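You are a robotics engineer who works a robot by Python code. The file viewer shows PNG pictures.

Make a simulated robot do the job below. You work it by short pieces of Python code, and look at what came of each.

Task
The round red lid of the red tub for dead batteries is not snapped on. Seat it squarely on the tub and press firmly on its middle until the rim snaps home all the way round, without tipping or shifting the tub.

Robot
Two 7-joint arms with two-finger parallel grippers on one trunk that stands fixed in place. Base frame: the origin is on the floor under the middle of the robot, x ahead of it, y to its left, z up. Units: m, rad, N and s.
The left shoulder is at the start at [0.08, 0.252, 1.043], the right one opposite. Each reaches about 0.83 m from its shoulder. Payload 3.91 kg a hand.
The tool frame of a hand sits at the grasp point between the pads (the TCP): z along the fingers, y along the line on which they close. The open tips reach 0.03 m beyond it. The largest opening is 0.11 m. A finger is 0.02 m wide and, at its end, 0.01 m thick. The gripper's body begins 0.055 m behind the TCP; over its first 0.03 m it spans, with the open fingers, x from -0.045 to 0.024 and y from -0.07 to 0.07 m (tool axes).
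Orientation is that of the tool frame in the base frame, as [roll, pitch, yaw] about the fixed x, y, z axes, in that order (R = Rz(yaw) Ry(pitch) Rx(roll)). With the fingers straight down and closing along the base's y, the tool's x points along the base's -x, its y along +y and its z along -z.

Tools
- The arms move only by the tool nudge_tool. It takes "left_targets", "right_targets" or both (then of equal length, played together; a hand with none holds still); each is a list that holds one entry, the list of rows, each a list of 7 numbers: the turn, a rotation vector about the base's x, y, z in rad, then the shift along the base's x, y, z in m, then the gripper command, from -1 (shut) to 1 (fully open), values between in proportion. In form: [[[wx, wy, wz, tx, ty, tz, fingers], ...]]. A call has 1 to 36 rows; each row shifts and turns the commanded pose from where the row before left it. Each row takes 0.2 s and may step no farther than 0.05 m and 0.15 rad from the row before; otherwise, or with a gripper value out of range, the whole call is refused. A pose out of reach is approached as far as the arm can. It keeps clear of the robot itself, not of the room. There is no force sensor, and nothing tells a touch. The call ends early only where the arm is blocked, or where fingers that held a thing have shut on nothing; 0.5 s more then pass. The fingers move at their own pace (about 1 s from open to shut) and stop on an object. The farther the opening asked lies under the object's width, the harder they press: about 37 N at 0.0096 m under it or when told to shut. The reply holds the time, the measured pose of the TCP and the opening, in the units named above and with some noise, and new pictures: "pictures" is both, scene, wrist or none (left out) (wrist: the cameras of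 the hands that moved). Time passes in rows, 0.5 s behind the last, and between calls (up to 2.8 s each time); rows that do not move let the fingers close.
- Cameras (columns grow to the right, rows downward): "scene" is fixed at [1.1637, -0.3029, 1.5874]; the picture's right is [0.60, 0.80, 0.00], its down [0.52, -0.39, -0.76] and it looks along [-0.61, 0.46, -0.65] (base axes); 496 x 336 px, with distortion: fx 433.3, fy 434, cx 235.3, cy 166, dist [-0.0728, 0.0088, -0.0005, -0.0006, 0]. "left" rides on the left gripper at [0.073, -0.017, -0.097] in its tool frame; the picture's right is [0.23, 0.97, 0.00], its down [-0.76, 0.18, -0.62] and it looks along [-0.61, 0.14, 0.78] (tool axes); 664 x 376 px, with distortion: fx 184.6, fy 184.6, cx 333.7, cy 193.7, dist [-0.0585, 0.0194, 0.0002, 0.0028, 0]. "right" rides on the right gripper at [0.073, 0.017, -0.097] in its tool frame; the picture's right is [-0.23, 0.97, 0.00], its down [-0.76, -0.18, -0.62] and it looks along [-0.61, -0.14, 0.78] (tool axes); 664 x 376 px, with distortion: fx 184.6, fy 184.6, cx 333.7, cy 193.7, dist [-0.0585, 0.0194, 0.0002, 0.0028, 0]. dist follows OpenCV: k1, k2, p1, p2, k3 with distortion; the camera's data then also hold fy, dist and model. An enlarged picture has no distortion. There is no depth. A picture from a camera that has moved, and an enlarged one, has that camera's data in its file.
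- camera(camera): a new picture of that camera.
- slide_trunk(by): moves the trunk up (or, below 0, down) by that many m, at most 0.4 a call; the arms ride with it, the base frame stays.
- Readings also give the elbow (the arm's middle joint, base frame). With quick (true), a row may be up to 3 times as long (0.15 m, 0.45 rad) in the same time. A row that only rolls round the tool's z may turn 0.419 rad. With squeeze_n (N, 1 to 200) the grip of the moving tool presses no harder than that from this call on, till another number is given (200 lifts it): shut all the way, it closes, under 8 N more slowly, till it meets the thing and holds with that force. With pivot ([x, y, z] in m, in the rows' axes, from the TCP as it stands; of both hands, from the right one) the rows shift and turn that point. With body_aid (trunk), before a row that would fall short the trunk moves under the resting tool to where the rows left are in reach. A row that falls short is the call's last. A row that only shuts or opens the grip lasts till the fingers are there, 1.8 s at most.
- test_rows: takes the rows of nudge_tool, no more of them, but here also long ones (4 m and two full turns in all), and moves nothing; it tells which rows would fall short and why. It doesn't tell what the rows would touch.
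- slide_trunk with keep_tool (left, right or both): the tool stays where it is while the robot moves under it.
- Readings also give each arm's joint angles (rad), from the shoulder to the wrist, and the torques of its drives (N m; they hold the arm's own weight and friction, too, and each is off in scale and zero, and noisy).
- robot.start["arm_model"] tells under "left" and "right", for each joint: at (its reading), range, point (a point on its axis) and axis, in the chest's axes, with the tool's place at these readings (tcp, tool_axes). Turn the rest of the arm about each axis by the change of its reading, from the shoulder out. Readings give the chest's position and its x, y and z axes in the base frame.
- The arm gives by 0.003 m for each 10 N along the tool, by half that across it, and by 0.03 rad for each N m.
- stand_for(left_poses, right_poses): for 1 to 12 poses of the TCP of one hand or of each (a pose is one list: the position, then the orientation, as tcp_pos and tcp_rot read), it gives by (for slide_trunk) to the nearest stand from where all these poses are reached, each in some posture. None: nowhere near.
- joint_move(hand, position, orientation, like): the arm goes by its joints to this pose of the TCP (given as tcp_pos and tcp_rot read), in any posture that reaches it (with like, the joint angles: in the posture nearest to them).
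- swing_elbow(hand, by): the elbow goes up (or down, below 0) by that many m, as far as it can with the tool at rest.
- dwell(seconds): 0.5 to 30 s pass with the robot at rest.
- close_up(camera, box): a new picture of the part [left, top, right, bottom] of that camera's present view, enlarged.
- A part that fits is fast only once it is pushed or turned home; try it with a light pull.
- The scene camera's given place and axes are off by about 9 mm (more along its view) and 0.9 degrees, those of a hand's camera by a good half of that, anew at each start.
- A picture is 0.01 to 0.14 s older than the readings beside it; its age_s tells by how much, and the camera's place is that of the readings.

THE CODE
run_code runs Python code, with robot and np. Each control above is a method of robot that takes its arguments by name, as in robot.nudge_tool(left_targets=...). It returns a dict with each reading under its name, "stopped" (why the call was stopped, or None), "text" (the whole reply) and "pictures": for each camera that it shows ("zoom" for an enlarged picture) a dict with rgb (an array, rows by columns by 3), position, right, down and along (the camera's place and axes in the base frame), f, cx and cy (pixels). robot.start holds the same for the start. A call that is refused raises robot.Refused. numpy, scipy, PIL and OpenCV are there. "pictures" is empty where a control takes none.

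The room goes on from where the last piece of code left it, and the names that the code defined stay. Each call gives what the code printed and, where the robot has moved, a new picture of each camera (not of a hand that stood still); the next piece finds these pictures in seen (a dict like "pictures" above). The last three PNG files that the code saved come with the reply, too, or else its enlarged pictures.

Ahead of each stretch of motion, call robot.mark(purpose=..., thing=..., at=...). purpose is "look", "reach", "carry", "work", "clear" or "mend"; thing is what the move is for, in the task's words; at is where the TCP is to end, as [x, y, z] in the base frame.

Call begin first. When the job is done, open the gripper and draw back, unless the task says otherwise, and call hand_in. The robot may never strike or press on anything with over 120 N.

Request:
begin()

```text
The code runs in /workdir/runs/start0.
clock: 0.0
left_tcp_pos: [0.4044, 0.3383, 0.9853]
left_tcp_rot: [-3.14, -0.001, -3.14]
left_finger_gap: 0.1099
left_joint angles: [0.22, 2.086, 0.572, 2.138, 2.058, -1.443, 0.775]
left_joint torques: [9.95, 9.15, 6.55, -3.38, 0.06, 0.02, 0.08]
left_elbow: [0.1663, 0.5331, 1.2]
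right_tcp_pos: [0.5561, -0.0313, 0.9956]
right_tcp_rot: [-3.14, 0.001, 3.142]
right_finger_gap: 0.1099
right_joint angles: [2.264, 0.187, -1.29, 1.318, -1.539, 1.888, -1.99]
right_joint torques: [19.48, 1.28, 7.93, 0.06, -0.01, 0.18, 0.18]
right_elbow: [0.4099, -0.2852, 1.0874]
trunk travel left (down, up): [-0.305, 0.21]
chest position: [0.0633, 0.0002, 1.0537]
chest axes: [[0.8352, 0.0003, -0.5499], [-0.0004, 1.0, 0.0], [0.5499, 0.0002, 0.8352]]
at 0 s; pictures: scene, right, left
```

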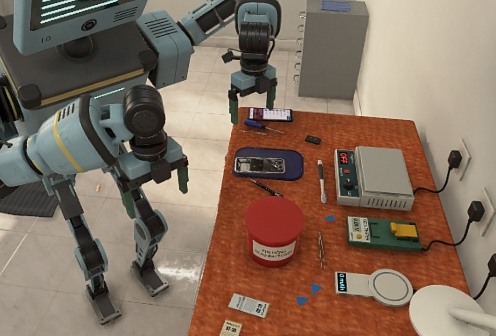

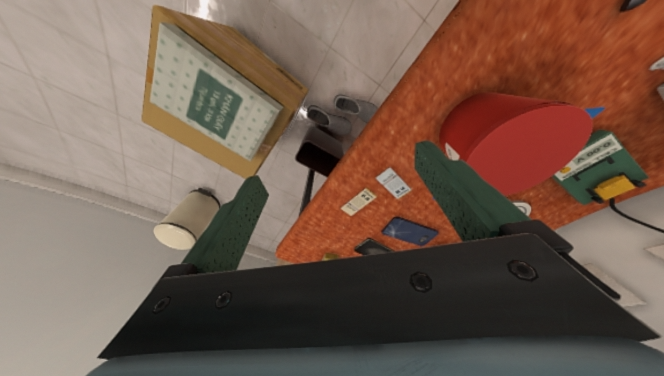

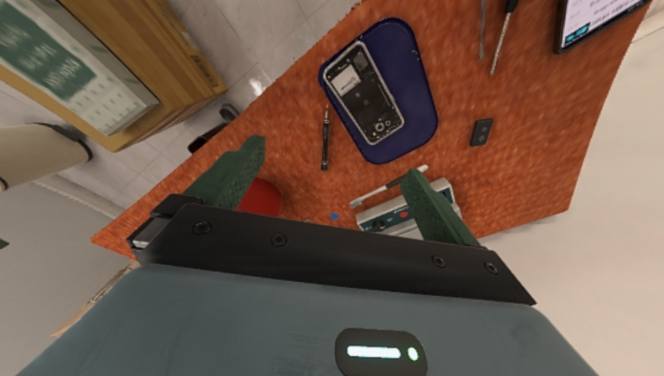

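```python
from PIL import Image
print(robot.start.keys())
for k,v in robot.start['pictures'].items():
    print(k,{a:b for a,b in v.items() if a!='rgb'})
z1=robot.close_up(camera='scene',box=[230,185,320,275])
z2=robot.close_up(camera='right',box=[420,70,620,210])
for z,n in((z1,'a'),(z2,'b')):
    p=z['pictures']['zoom']; print({a:b for a,b in p.items() if a!='rgb'},p['rgb'].shape)
    Image.fromarray(p['rgb']).save(n+'.png')
```

```text
dict_keys(['stopped', 'text', 'clock', 'left_tcp_pos', 'left_tcp_rot', 'left_finger_gap', 'left_joint angles', 'left_joint torques', 'left_elbow', 'right_tcp_pos', 'right_tcp_rot', 'right_finger_gap', 'right_joint angles', 'right_joint torques', 'right_elbow', 'trunk travel left (down, up)', 'chest position', 'chest axes', 'pictures', 'arm_model'])
scene {'position': array([ 1.1637, -0.3029,  1.5874]), 'right': array([0.6011, 0.7992, 0.    ]), 'down': array([ 0.516 , -0.3881, -0.7636]), 'along': array([-0.6103,  0.459 , -0.6457]), 'f': 433.3, 'cx': 235.3, 'cy': 166.0, 'fy': 434.0, 'dist': array([-0.0728,  0.0088, -0.0005, -0.0006,  0.    ]), 'model': 'radial', 'age_s': 0.032}
right {'position': array([ 0.4823, -0.0132,  1.0918]), 'right': array([0.2258, 0.9742, 0.0011]), 'down': array([ 0.7612, -0.1771,  0.6239]), 'along': array([ 0.608 , -0.14  , -0.7815]), 'f': 184.6, 'cx': 333.7, 'cy': 193.7, 'fy': 184.6, 'dist': array([-0.0585,  0.0194,  0.0002,  0.0028,  0.    ]), 'model': 'radial', 'age_s': 0.045}
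left {'position': array([0.3303, 0.3213, 1.0834]), 'right': array([-2.278e-01,  9.737e-01,  6.000e-04]), 'down': array([0.7613, 0.1777, 0.6237]), 'along': array([ 0.6072,  0.1426, -0.7817]), 'f': 184.6, 'cx': 333.7, 'cy': 193.7, 'fy': 184.6, 'dist': array([-0.0585,  0.0194,  0.0002,  0.0028,  0.    ]), 'model': 'radial', 'age_s': 0.035}
{'position': array([ 1.1637, -0.3029,  1.5874]), 'right': array([0.6011, 0.7992, 0.    ]), 'down': array([ 0.516 , -0.3881, -0.7636]), 'along': array([-0.6103,  0.459 , -0.6457]), 'f': 1578.5, 'cx': 102.0, 'cy': -69.3, 'age_s': 0.032} (331, 496, 3)
{'position': array([ 0.4823, -0.0132,  1.0918]), 'right': array([0.2258, 0.9742, 0.0011]), 'down': array([ 0.7612, -0.1771,  0.6239]), 'along': array([ 0.608 , -0.14  , -0.7815]), 'f': 477.7, 'cx': -156.1, 'cy': 333.1, 'age_s': 0.045} (377, 664, 3)
at 0 s; pictures: a.png, b.png
```

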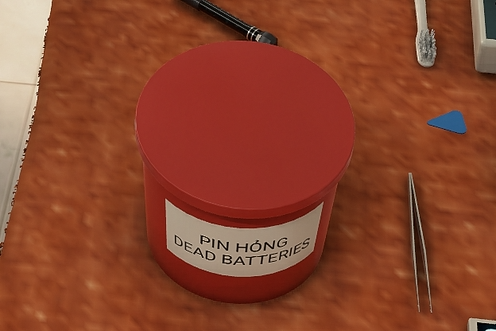

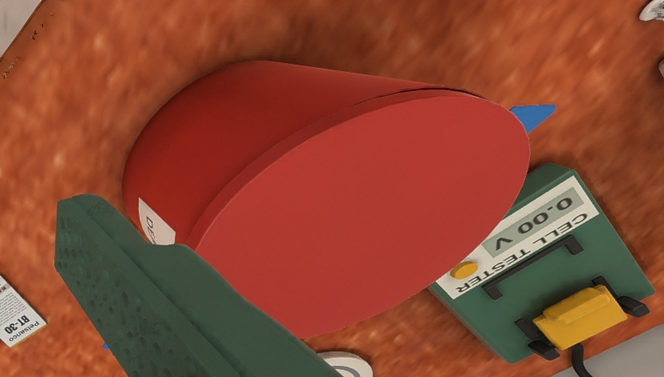

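```python
import pickle
def zoom(cam,box,name,scale=2):
    p=robot.close_up(camera=cam,box=box)['pictures']['zoom']
    im=Image.fromarray(p['rgb']); im=im.resize((im.width*scale,im.height*scale),Image.BICUBIC); im.save(name+'.png')
    print(name,{a:b for a,b in p.items() if a!='rgb'},p['rgb'].shape)
    return p
S0=zoom('scene',[225,192,325,270],'s0',3)
R0=zoom('right',[430,85,605,200],'r0',2)
L0=zoom('left',[215,165,305,225],'l0',2)
```

```text
s0 {'position': array([ 1.1637, -0.3029,  1.5874]), 'right': array([0.6011, 0.7992, 0.    ]), 'down': array([ 0.516 , -0.3881, -0.7636]), 'along': array([-0.6103,  0.459 , -0.6457]), 'f': 1820.2, 'cx': 79.6, 'cy': -109.1, 'age_s': 0.032} (331, 496, 3)
r0 {'position': array([ 0.4823, -0.0132,  1.0918]), 'right': array([0.2258, 0.9742, 0.0011]), 'down': array([ 0.7612, -0.1771,  0.6239]), 'along': array([ 0.608 , -0.14  , -0.7815]), 'f': 581.2, 'cx': -257.6, 'cy': 356.0, 'age_s': 0.045} (377, 664, 3)
l0 {'position': array([0.3303, 0.3213, 1.0834]), 'right': array([-2.278e-01,  9.737e-01,  6.000e-04]), 'down': array([0.7613, 0.1777, 0.6237]), 'along': array([ 0.6072,  0.1426, -0.7817]), 'f': 1128.3, 'cx': 793.5, 'cy': 180.4, 'age_s': 0.035} (377, 664, 3)
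at 0 s; pictures: s0.png, r0.png, l0.png
```

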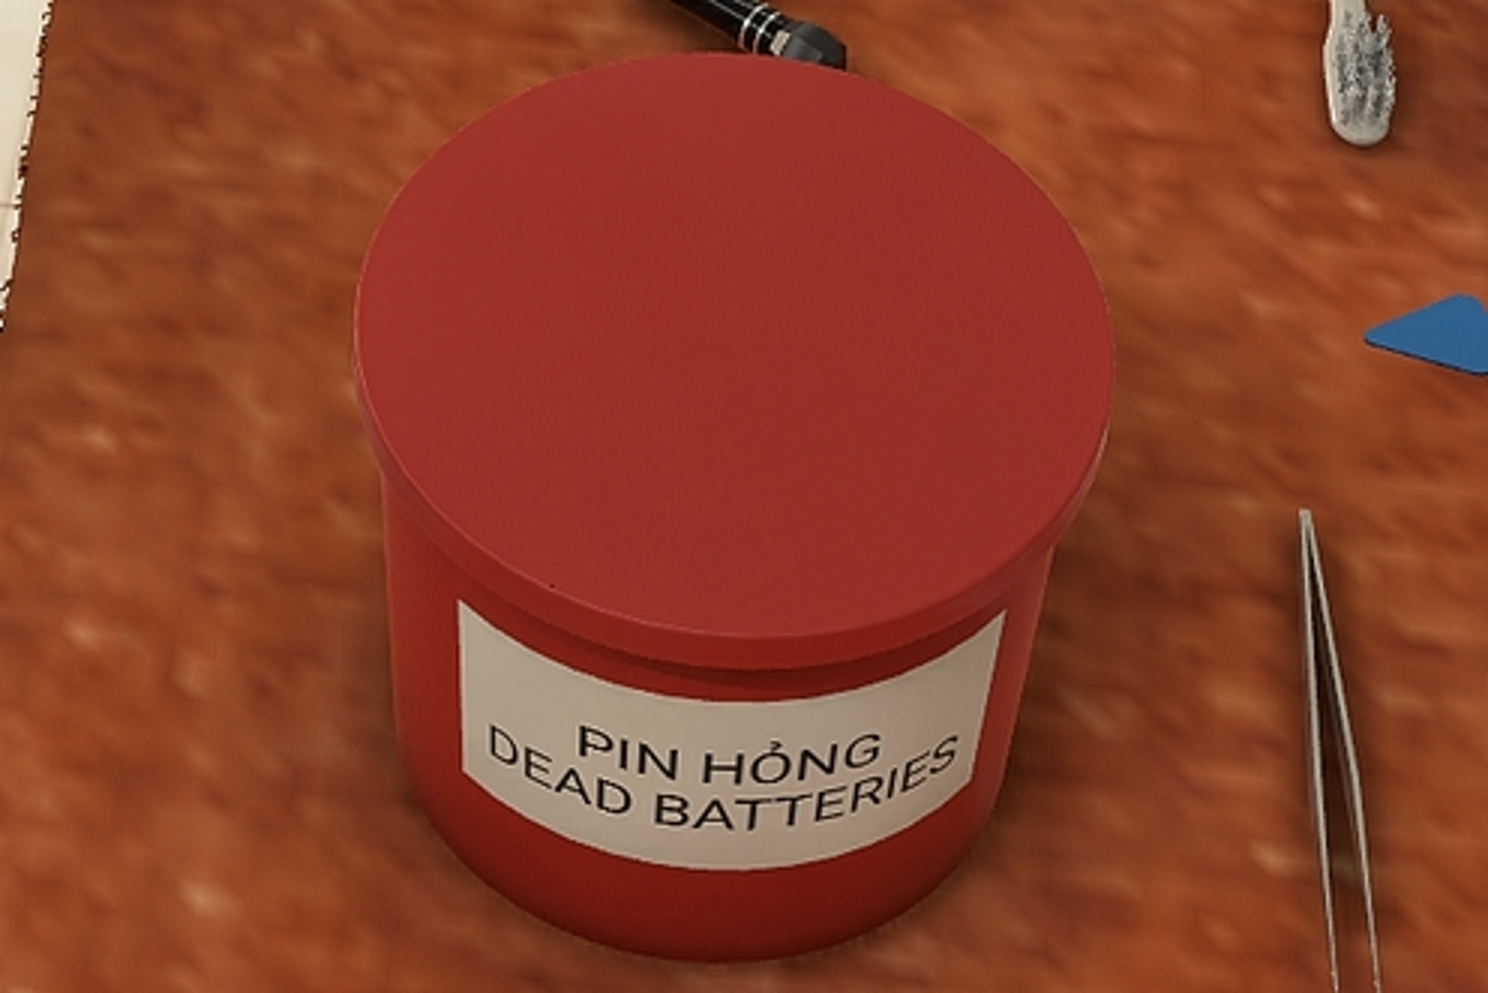

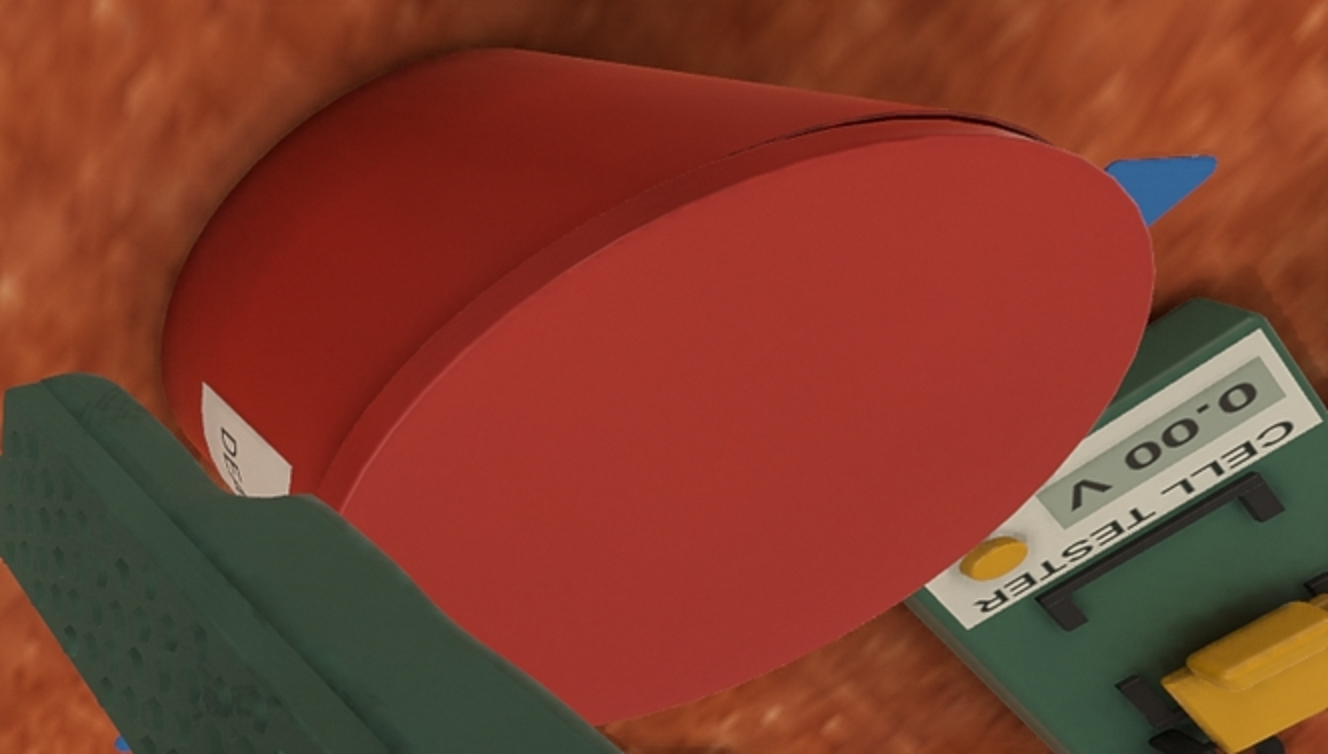

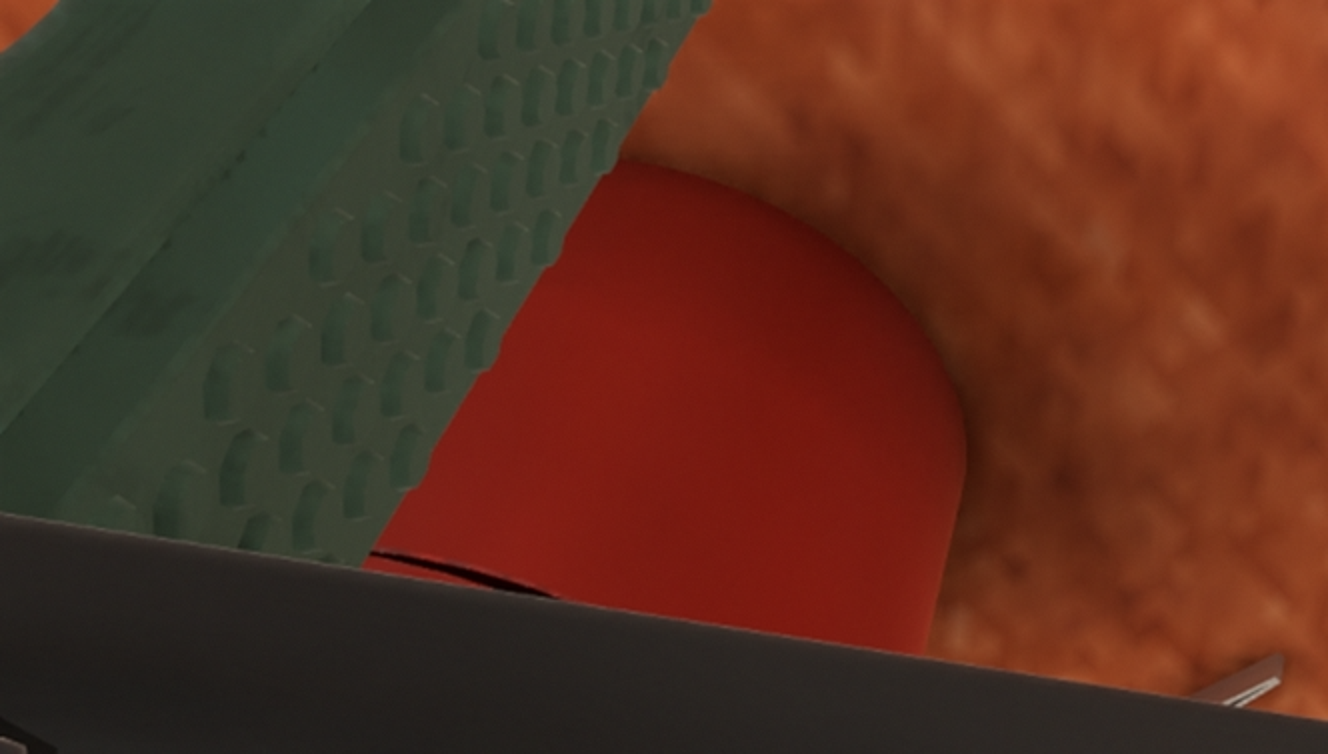

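```python
R1=zoom('right',[510,85,605,135],'r1',2)
R2=zoom('right',[432,88,527,168],'r2',2)
S1=zoom('scene',[235,193,315,248],'s1',3)
```

```text
r1 {'position': array([ 0.4823, -0.0132,  1.0918]), 'right': array([0.2258, 0.9742, 0.0011]), 'down': array([ 0.7612, -0.1771,  0.6239]), 'along': array([ 0.608 , -0.14  , -0.7815]), 'f': 1302.9, 'cx': -1286.1, 'cy': 799.5, 'age_s': 0.045} (377, 664, 3)
r2 {'position': array([ 0.4823, -0.0132,  1.0918]), 'right': array([0.2258, 0.9742, 0.0011]), 'down': array([ 0.7612, -0.1771,  0.6239]), 'along': array([ 0.608 , -0.14  , -0.7815]), 'f': 828.6, 'cx': -340.6, 'cy': 493.4, 'age_s': 0.045} (377, 664, 3)
s1 {'position': array([ 1.1637, -0.3029,  1.5874]), 'right': array([0.6011, 0.7992, 0.    ]), 'down': array([ 0.516 , -0.3881, -0.7636]), 'along': array([-0.6103,  0.459 , -0.6457]), 'f': 2589.9, 'cx': 9.2, 'cy': -161.5, 'age_s': 0.032} (331, 496, 3)
at 0 s; pictures: r1.png, r2.png, s1.png
```

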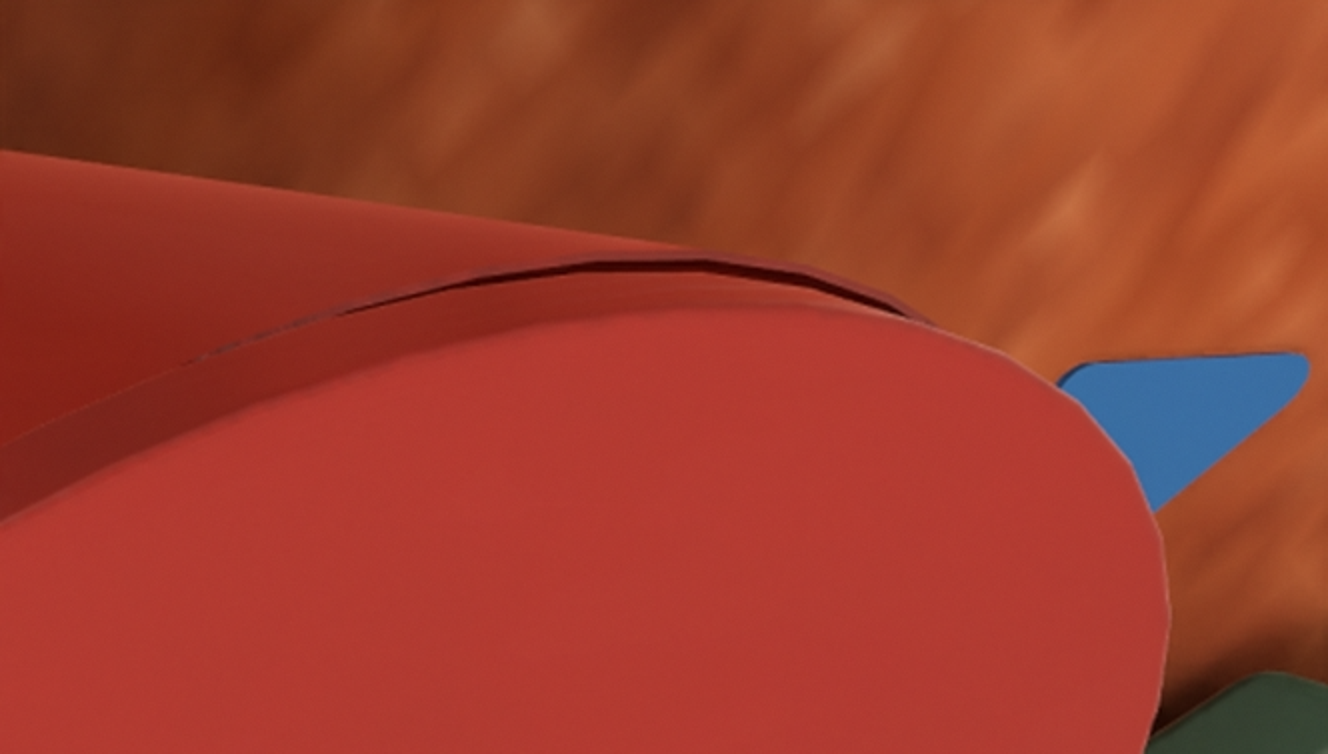

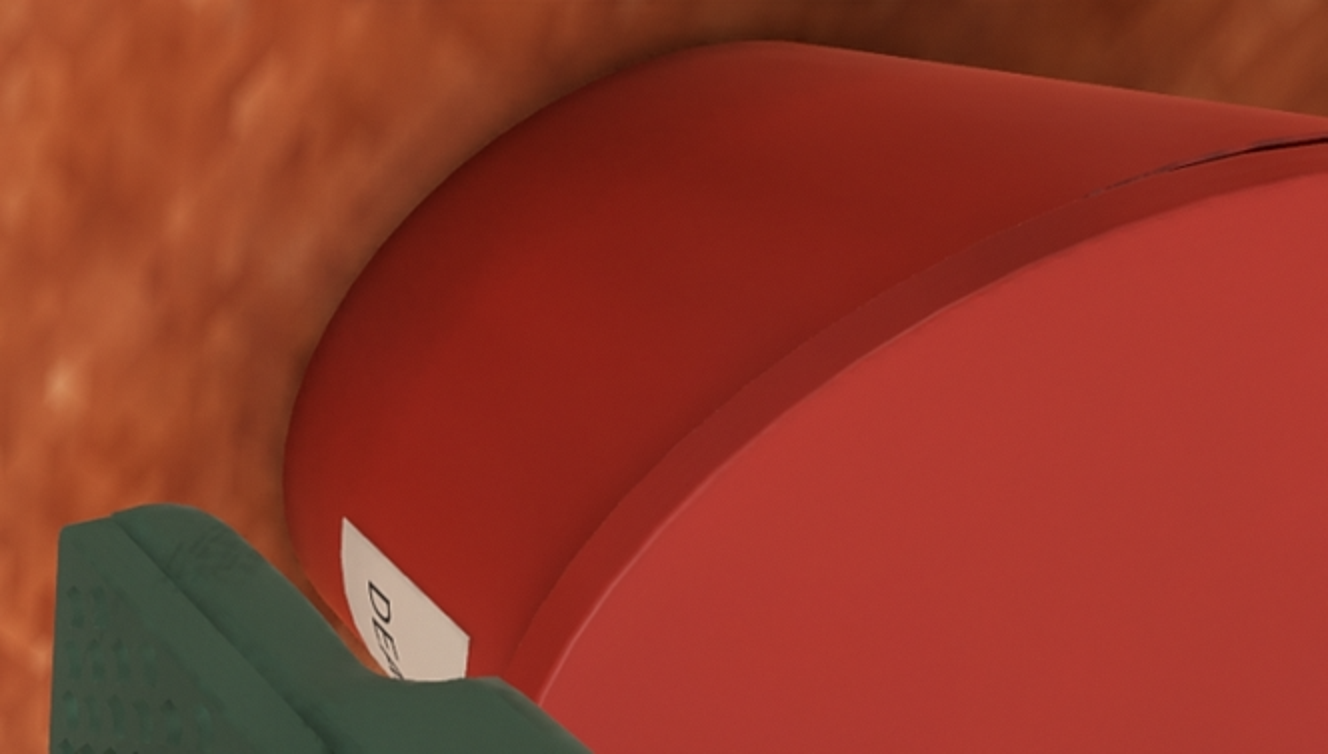

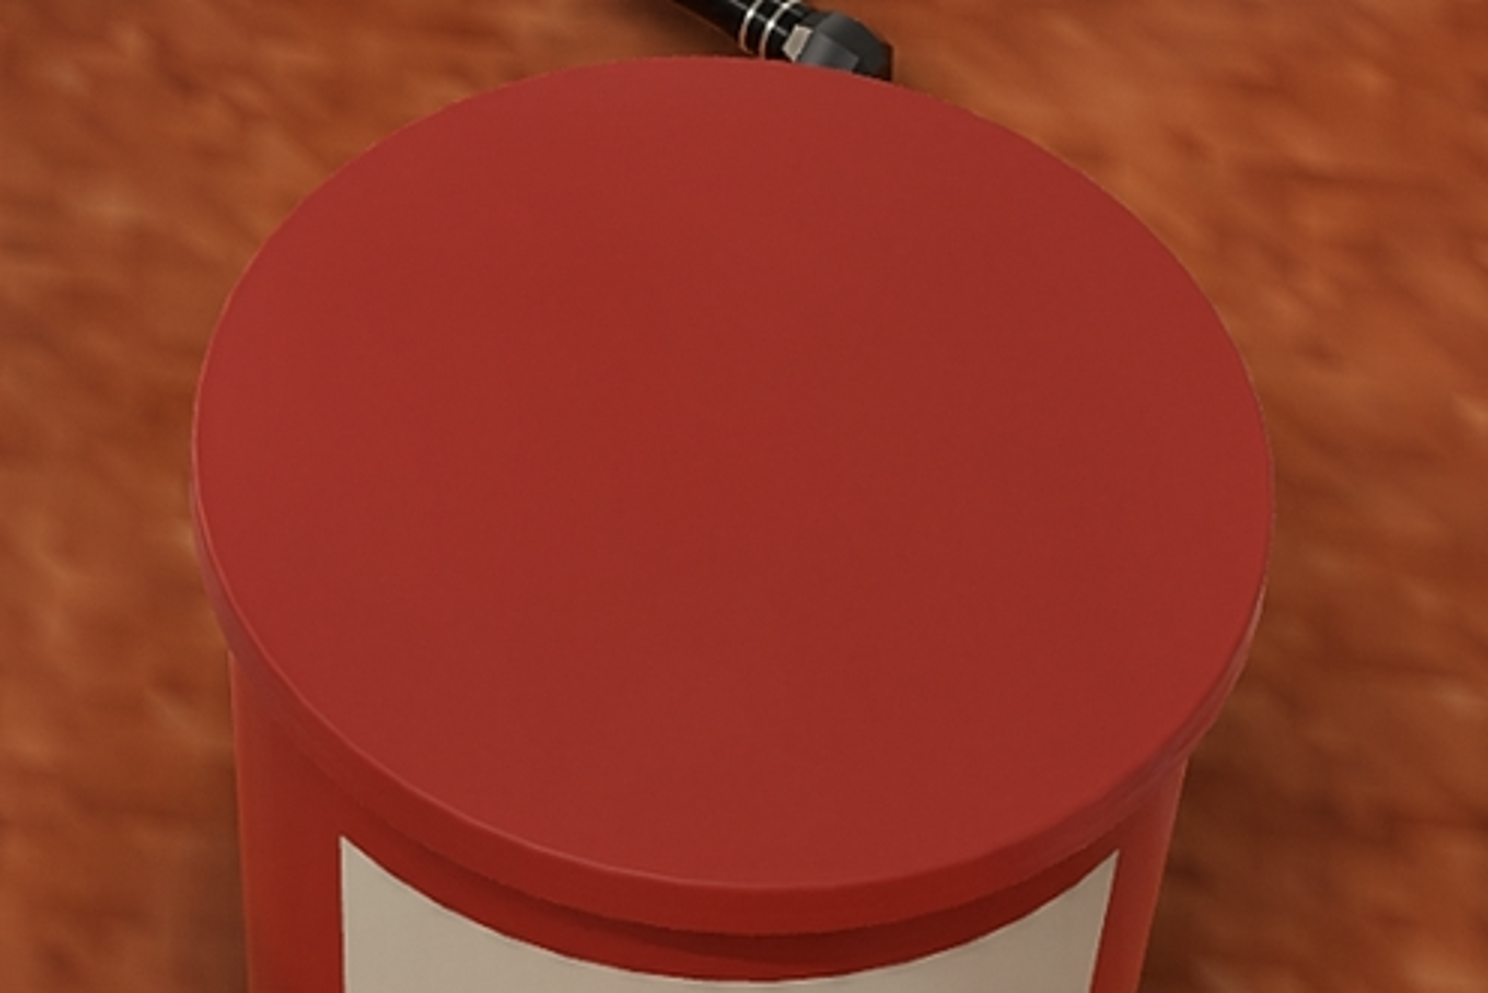

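```python
import cv2
from scipy.optimize import least_squares
from scipy.spatial.transform import Rotation as Rot
from scipy import ndimage as ndi
def ray(p,uv,s=1):
    uv=(np.atleast_2d(np.array(uv,float))+0.5)/s-0.5
    if 'dist' in p:
        K=np.array([[p['f'],0,p['cx']],[0,p['fy'],p['cy']],[0,0,1]])
        xy=cv2.undistortPoints(uv[:,None,:],K,np.array(p['dist']))[:,0]
    else: xy=(uv-[p['cx'],p['cy']])/p['f']
    d=xy[:,:1]*p['right']+xy[:,1:]*p['down']+p['along']
    return d/np.linalg.norm(d,axis=1,keepdims=True)
def proj(p,X,s=1):
    d=np.atleast_2d(X)-p['position']; z=d@p['along']
    uv=np.stack([d@p['right']/z*p['f']+p['cx'],d@p['down']/z*p['f']+p['cy']],1)
    return (uv+0.5)*s-0.5
def tri(obs):
    A=np.zeros((3,3));b=np.zeros(3)
    for o,d in obs:
        M=np.eye(3)-np.outer(d,d);A+=M;b+=M@o
    X=np.linalg.solve(A,b)
    return X,[np.linalg.norm(np.cross(X-o,d)) for o,d in obs]
sl=[(700,57),(560,71),(450,106),(350,164),(270,240),(215,345),(196,440),(203,520),(240,625),(300,705),(380,775),(480,830),(600,870),(750,888),(900,872),(1030,830),(1130,765),(1210,680),(1258,580),(1272,490),(1255,400),(1205,295),(1130,205),(1030,137),(900,85),(800,63)]
rl=[(345,510),(400,425),(470,350),(560,275),(650,220),(750,175),(850,147),(950,135),(1040,142),(1100,170),(1140,212),(1155,265),(1145,330),(1110,405),(1050,480),(980,545),(900,600),(800,655),(700,697),(610,723)]
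dS=ray(S1,sl,3);dR=ray(R0,rl,2)
def circ_res(o,d,c,n,r):
    t=((c-o)@n)/(d@n);X=o+t[:,None]*d
    return np.linalg.norm(X-c,axis=1)-r
def nn(a,b):
    n=np.array([a,b,1.]);return n/np.linalg.norm(n)
f=lambda x:np.r_[circ_res(S1['position'],dS,x[:3],nn(*x[3:5]),x[5]),circ_res(R0['position'],dR,x[:3],nn(*x[3:5]),x[5])]
r=least_squares(f,[0.65,0.1,0.88,0,0,0.065]);print(r.x,np.std(r.fun))
for nm,o,d in(('S',S1['position'],dS),('R',R0['position'],dR)):
    rr=least_squares(lambda x:circ_res(o,d,x[:3],nn(*x[3:5]),r.x[5]),r.x[:5]);print(nm,rr.x,np.std(rr.fun))
print('label TL',tri([(S0['position'],ray(S0,(458,598),3)[0]),(R2['position'],ray(R2,(469,637),2)[0])]))
print('label BL',tri([(S0['position'],ray(S0,(463,770),3)[0]),(R2['position'],ray(R2,(344,517),2)[0])]))
print('pick',tri([(S0['position'],ray(S0,(1468,294),3)[0]),(R1['position'],ray(R1,(1305,358),2)[0])]))
print('pick',tri([(S0['position'],ray(S0,(1366,338),3)[0]),(R1['position'],ray(R1,(1068,372),2)[0])]))
```

```text
[ 0.66556217  0.19403276  0.85541228  0.05635789 -0.33707298  0.06931528] 0.013760608002120743
S [ 0.6667915   0.18436995  0.84546454  0.03294398 -0.05055012] 0.00018452993497474447
R [ 0.65348918  0.21041333  0.86985804  0.03277636 -0.04964069] 0.00038220974114930095
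label TL (array([0.66024791, 0.14017228, 0.81550264]), [np.float64(0.01713165888384574), np.float64(0.01713165888384579)])
label BL (array([0.66086324, 0.143598  , 0.76246207]), [np.float64(0.01715722411466147), np.float64(0.017157224114661418)])
pick (array([0.66926528, 0.40807996, 0.74199431]), [np.float64(0.02010200192692897), np.float64(0.02010200192692872)])
pick (array([0.66497534, 0.38239408, 0.74096569]), [np.float64(0.020196379599954038), np.float64(0.020196379599954118)])
at 0 s; pictures: none, as the robot has not moved
```

```python
SF1=zoom('scene',[105,140,205,210],'sf1',3)
SF2=zoom('scene',[205,70,295,130],'sf2',3)
def toolR(rot): return Rot.from_euler('xyz',rot).as_matrix()
st=robot.start
for nm,p,h in(('sf1',SF1,'right'),('sf2',SF2,'left')):
    im=cv2.imread(nm+'.png')
    R=toolR(st[h+'_tcp_rot']);t=np.array(st[h+'_tcp_pos'])
    for sy in(-1,1):
        for x in(-.01,.01):
            for y in(.055,.065):
                uv=proj(p,t+R@[x,sy*y,.03],3)[0];print(h,sy,x,y,uv.round())
                cv2.circle(im,tuple(int(round(a)) for a in uv),3,(0,255,255),-1)
    cv2.imwrite(nm+'.png',im)
SA=zoom('scene',[180,90,496,336],'sa',3)
```

```text
sf1 {'position': array([ 1.1637, -0.3029,  1.5874]), 'right': array([0.6011, 0.7992, 0.    ]), 'down': array([ 0.516 , -0.3881, -0.7636]), 'along': array([-0.6103,  0.459 , -0.6457]), 'f': 2036.3, 'cx': 627.5, 'cy': 122.6, 'age_s': 0.032} (331, 496, 3)
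sf2 {'position': array([ 1.1637, -0.3029,  1.5874]), 'right': array([0.6011, 0.7992, 0.    ]), 'down': array([ 0.516 , -0.3881, -0.7636]), 'along': array([-0.6103,  0.459 , -0.6457]), 'f': 2374.7, 'cx': 166.9, 'cy': 527.7, 'age_s': 0.032} (331, 496, 3)
right -1 -0.01 0.055 [570. 950.]
right -1 -0.01 0.065 [506. 981.]
right -1 0.01 0.055 [504. 870.]
right -1 0.01 0.065 [441. 900.]
right 1 -0.01 0.055 [1229.  634.]
right 1 -0.01 0.065 [1285.  607.]
right 1 0.01 0.055 [1158.  563.]
right 1 0.01 0.065 [1214.  536.]
left -1 -0.01 0.055 [615. 758.]
left -1 -0.01 0.065 [565. 779.]
left -1 0.01 0.055 [539. 703.]
left -1 0.01 0.065 [490. 724.]
left 1 -0.01 0.055 [1138.  537.]
left 1 -0.01 0.065 [1184.  518.]
left 1 0.01 0.055 [1060.  487.]
left 1 0.01 0.065 [1105.  468.]
sa {'position': array([ 1.1637, -0.3029,  1.5874]), 'right': array([0.6011, 0.7992, 0.    ]), 'down': array([ 0.516 , -0.3881, -0.7636]), 'along': array([-0.6103,  0.459 , -0.6457]), 'f': 562.1, 'cx': 139.9, 'cy': 101.2, 'age_s': 0.032} (331, 496, 3)
at 0 s; pictures: sf1.png, sf2.png, sa.png
```

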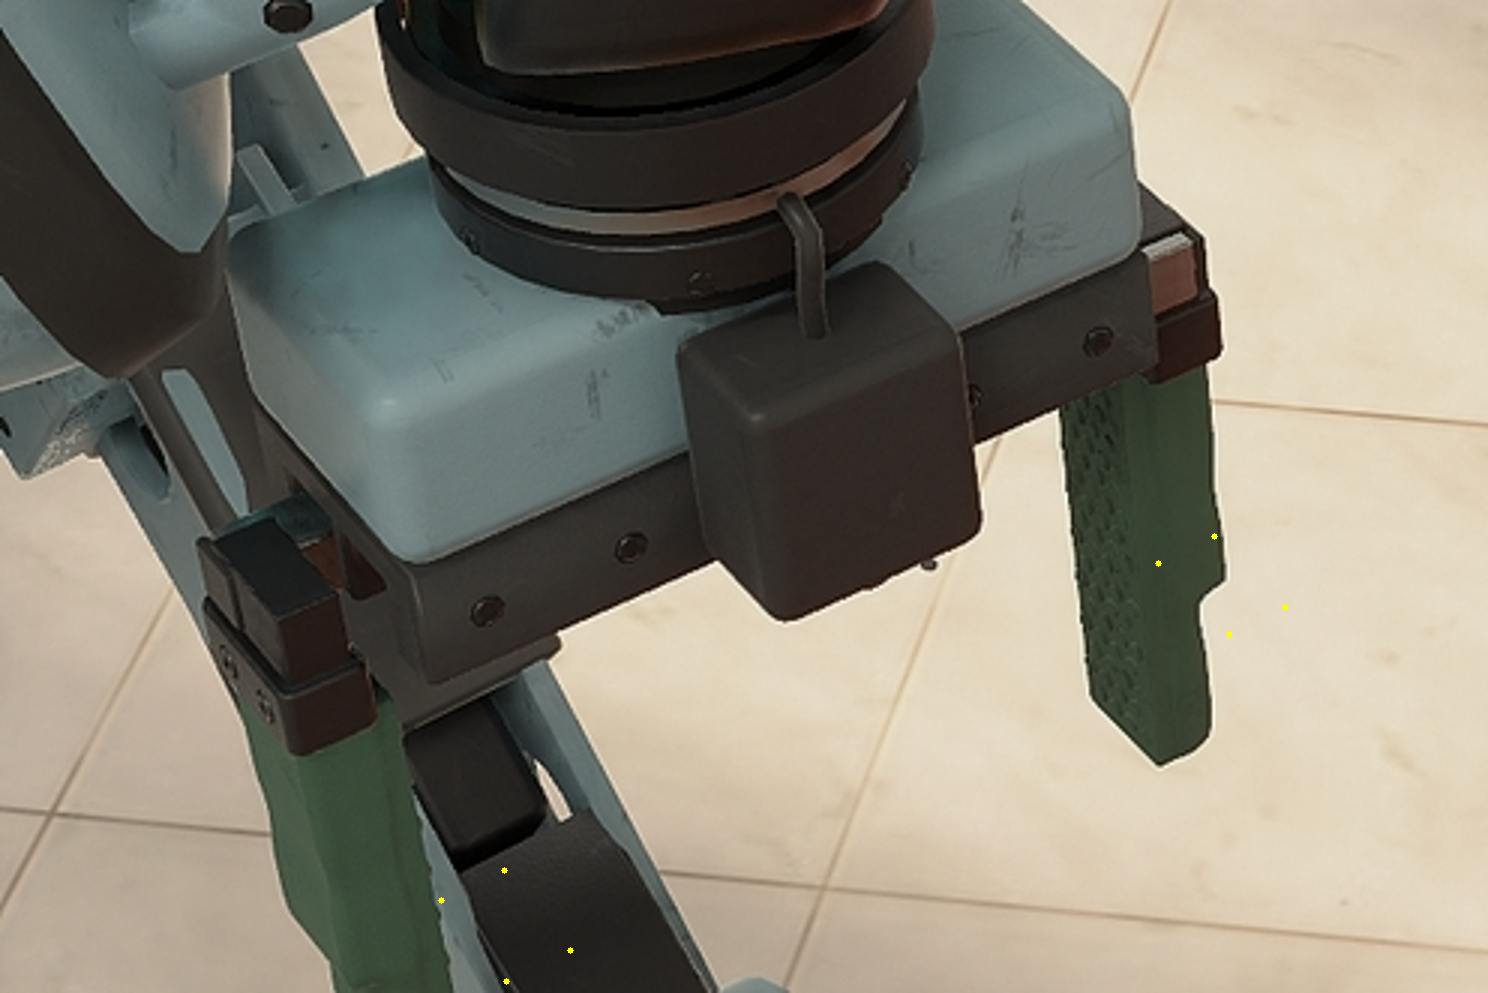

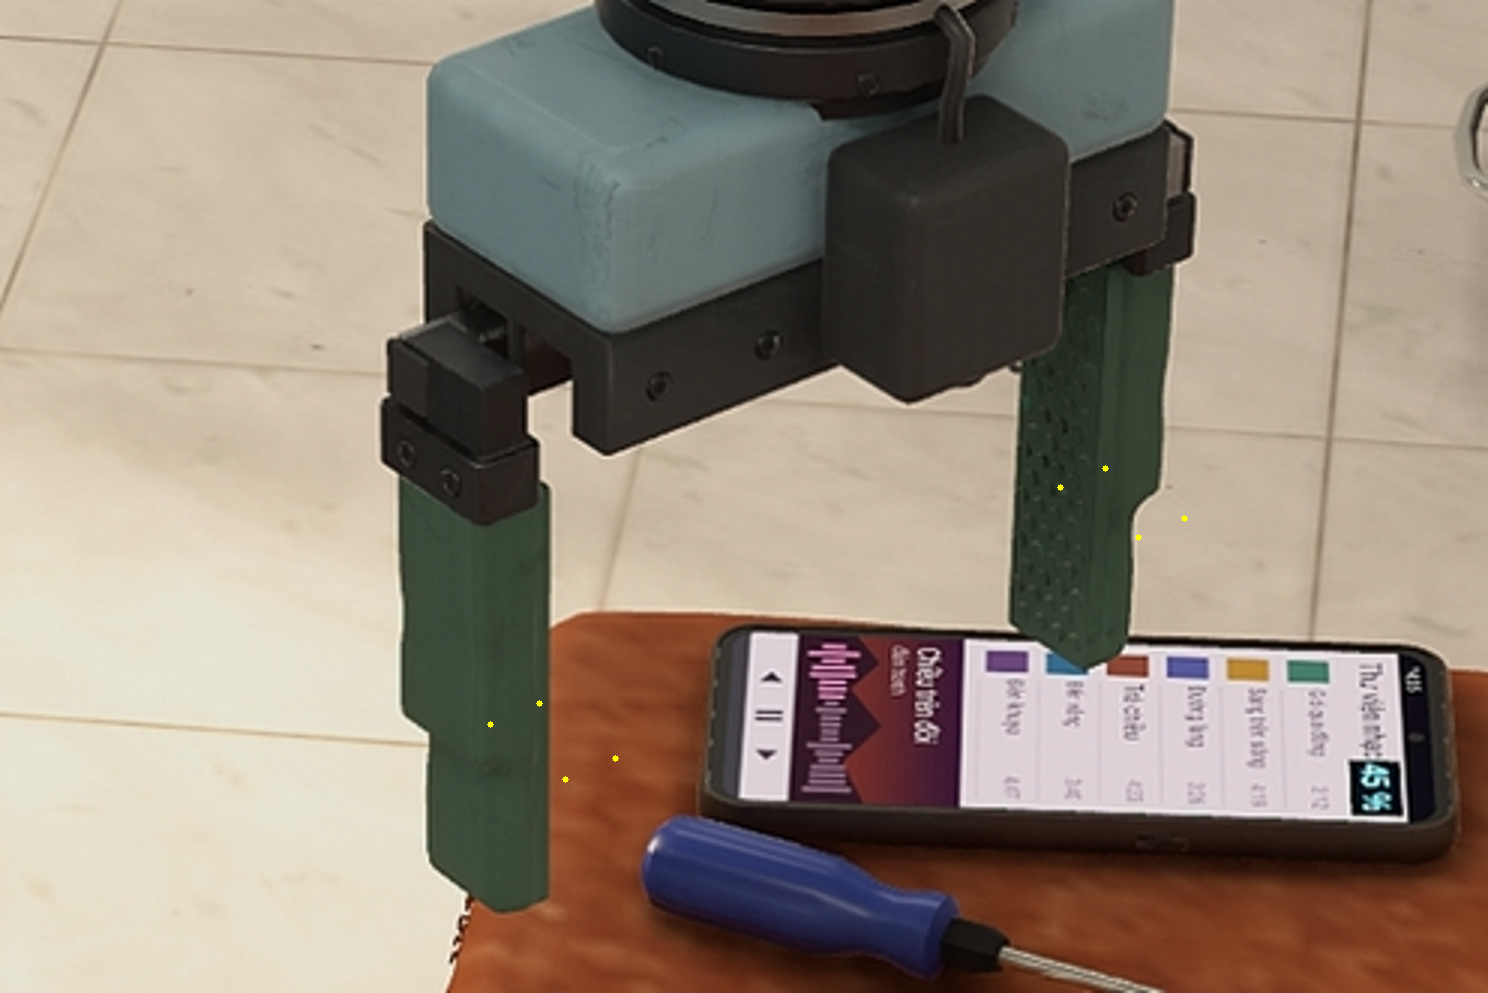

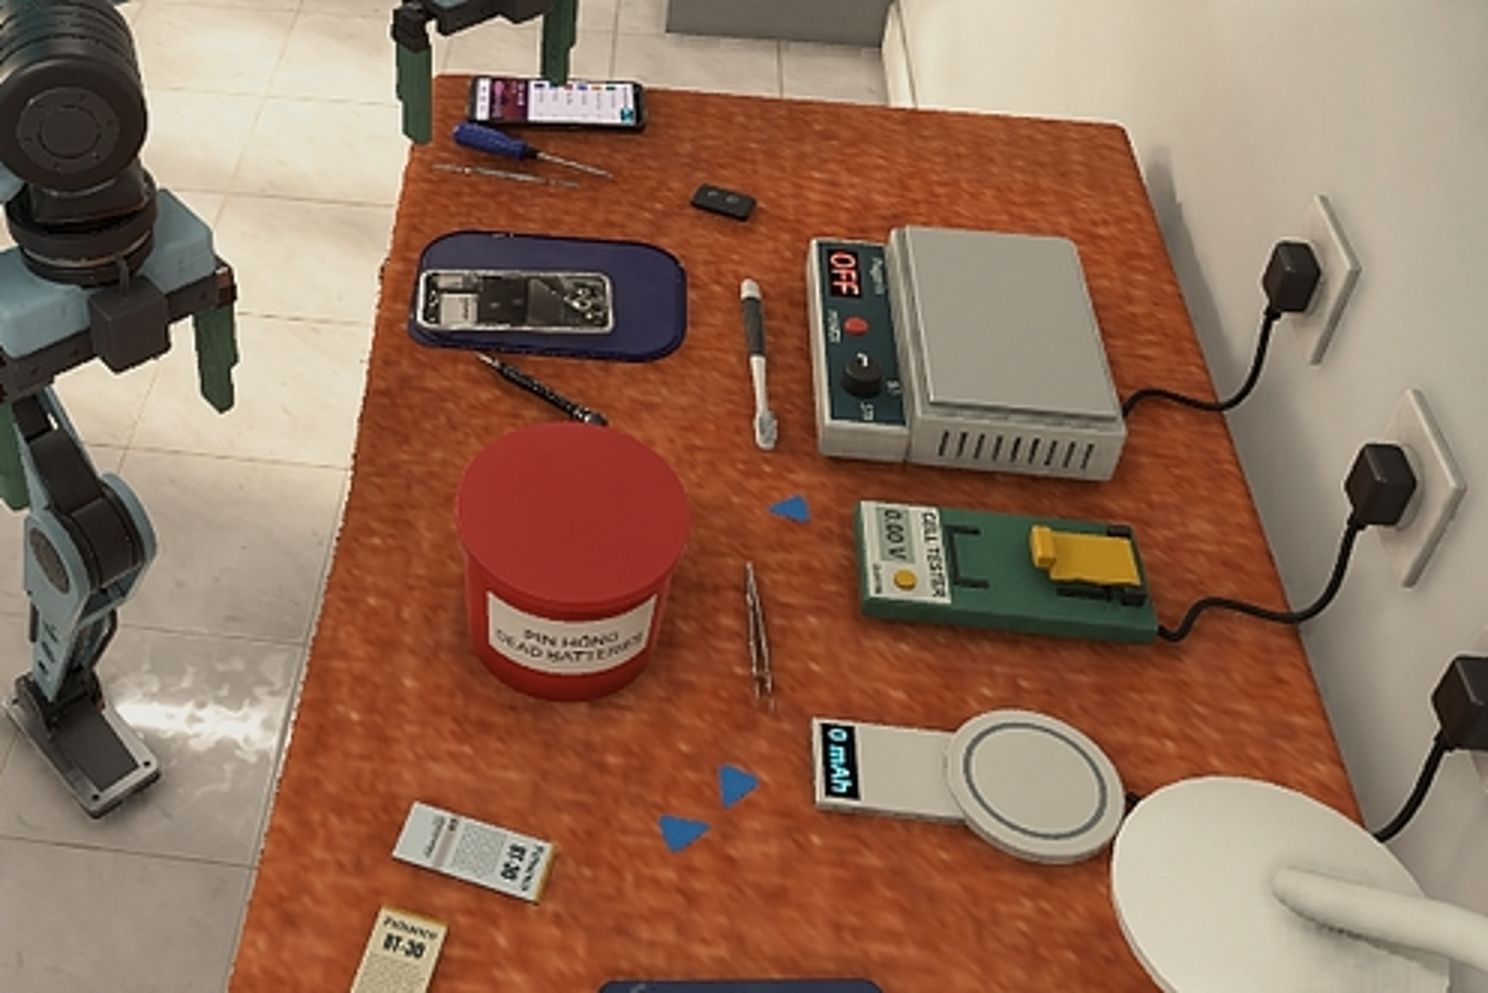

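```python
RA=zoom('right',[225,125,455,255],'ra',2)
LA=zoom('left',[225,115,455,245],'la',2)
SB=zoom('scene',[212,270,332,336],'sb',3)
```

```text
ra {'position': array([ 0.4823, -0.0132,  1.0918]), 'right': array([0.2258, 0.9742, 0.0011]), 'down': array([ 0.7612, -0.1771,  0.6239]), 'along': array([ 0.608 , -0.14  , -0.7815]), 'f': 518.8, 'cx': 315.1, 'cy': 199.1, 'age_s': 0.045} (377, 664, 3)
la {'position': array([0.3303, 0.3213, 1.0834]), 'right': array([-2.278e-01,  9.737e-01,  6.000e-04]), 'down': array([0.7613, 0.1777, 0.6237]), 'along': array([ 0.6072,  0.1426, -0.7817]), 'f': 518.1, 'cx': 315.4, 'cy': 228.4, 'age_s': 0.035} (377, 664, 3)
sb {'position': array([ 1.1637, -0.3029,  1.5874]), 'right': array([0.6011, 0.7992, 0.    ]), 'down': array([ 0.516 , -0.3881, -0.7636]), 'along': array([-0.6103,  0.459 , -0.6457]), 'f': 1763.0, 'cx': 95.8, 'cy': -397.9, 'age_s': 0.032} (331, 496, 3)
at 0 s; pictures: ra.png, la.png, sb.png
```

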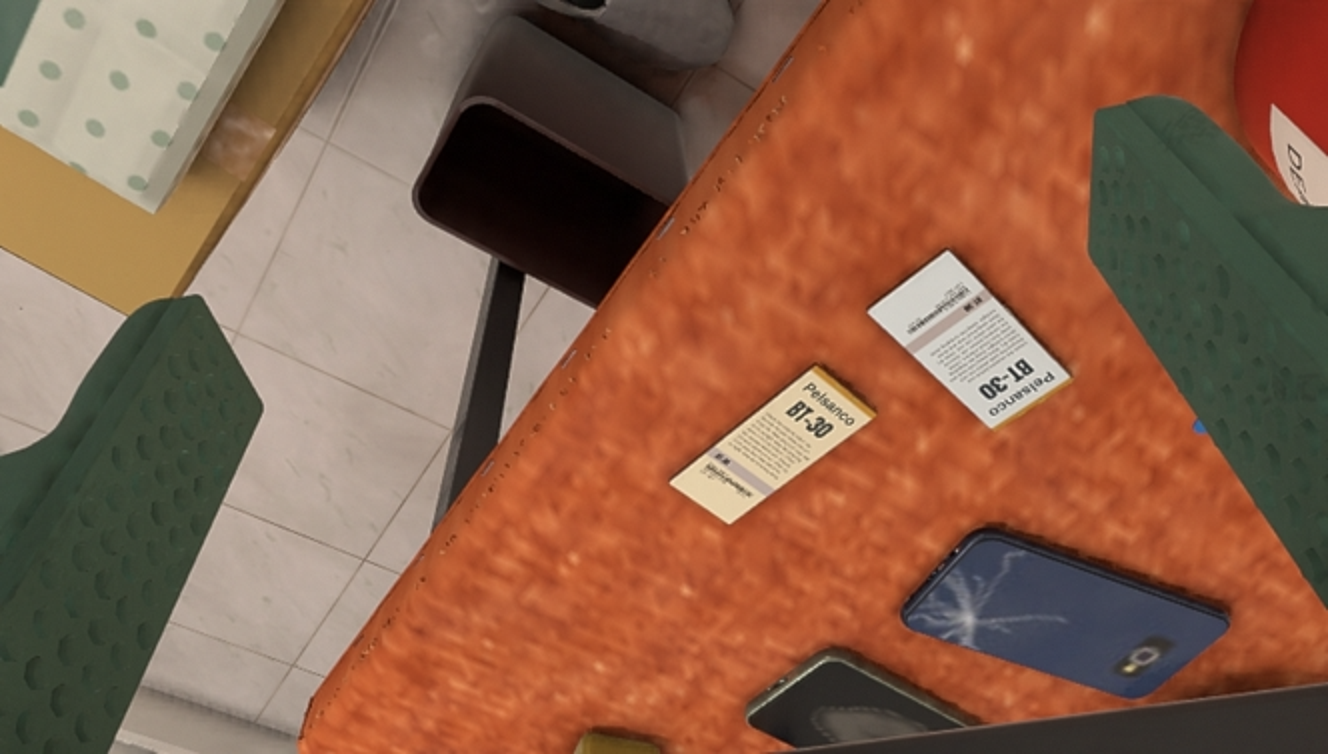

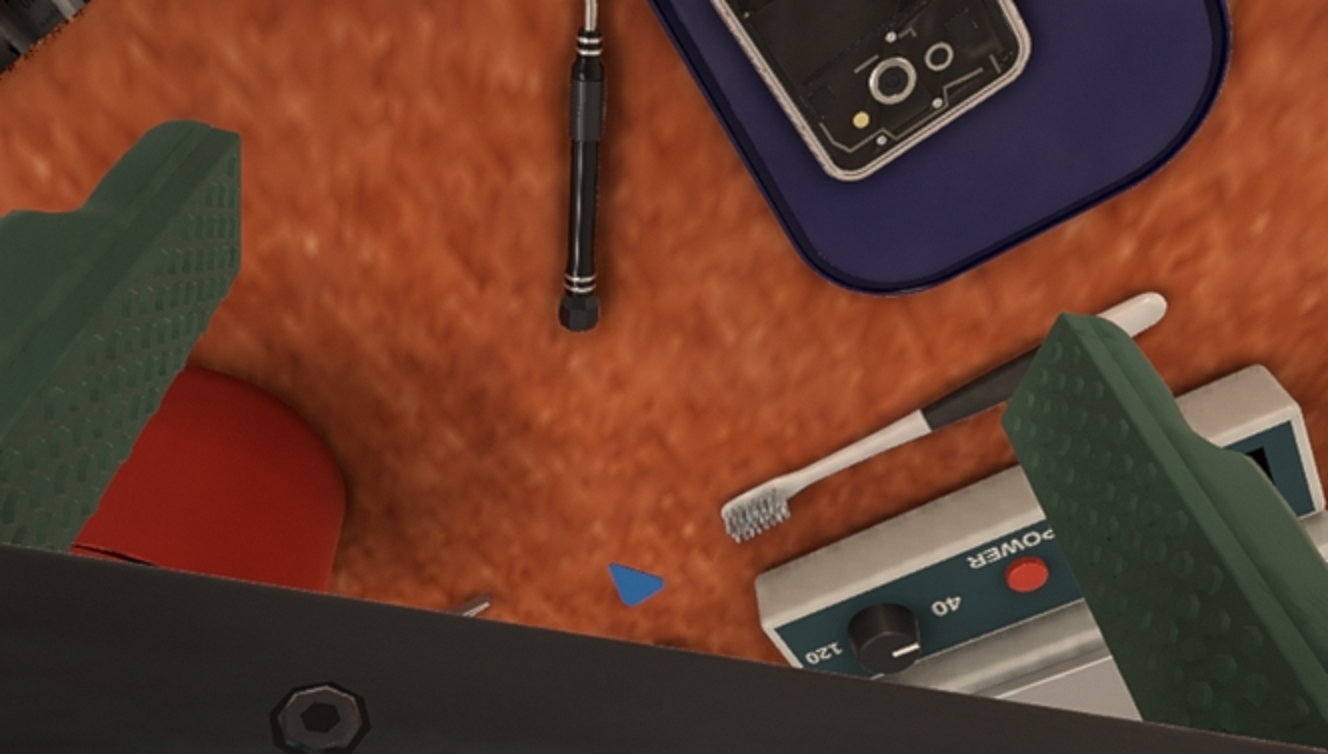

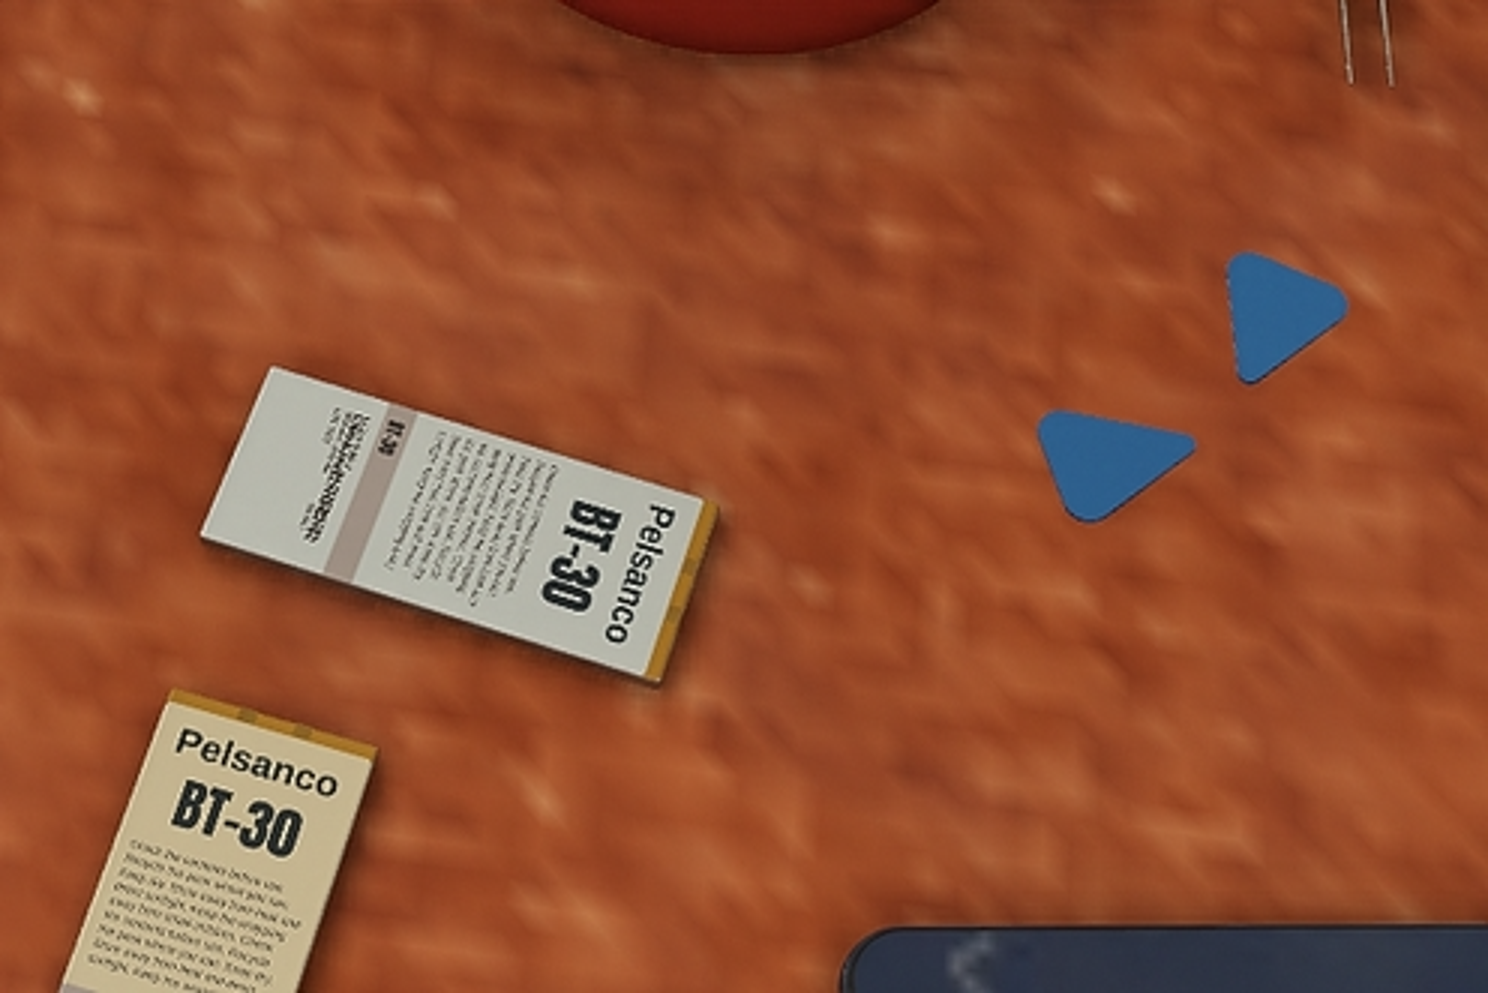

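```python
SC=zoom('scene',[280,128,380,230],'sc',3)
LB=zoom('left',[310,100,510,235],'lb',2)
SF3=zoom('scene',[110,170,200,230],'sf3',3)
```

```text
sc {'position': array([ 1.1637, -0.3029,  1.5874]), 'right': array([0.6011, 0.7992, 0.    ]), 'down': array([ 0.516 , -0.3881, -0.7636]), 'along': array([-0.6103,  0.459 , -0.6457]), 'f': 1393.5, 'cx': -59.3, 'cy': 122.9, 'age_s': 0.032} (331, 496, 3)
lb {'position': array([0.3303, 0.3213, 1.0834]), 'right': array([-2.278e-01,  9.737e-01,  6.000e-04]), 'down': array([0.7613, 0.1777, 0.6237]), 'along': array([ 0.6072,  0.1426, -0.7817]), 'f': 496.1, 'cx': 119.2, 'cy': 261.8, 'age_s': 0.035} (377, 664, 3)
sf3 {'position': array([ 1.1637, -0.3029,  1.5874]), 'right': array([0.6011, 0.7992, 0.    ]), 'down': array([ 0.516 , -0.3881, -0.7636]), 'along': array([-0.6103,  0.459 , -0.6457]), 'f': 2365.5, 'cx': 688.9, 'cy': -21.3, 'age_s': 0.032} (331, 496, 3)
at 0 s; pictures: sc.png, lb.png, sf3.png
```

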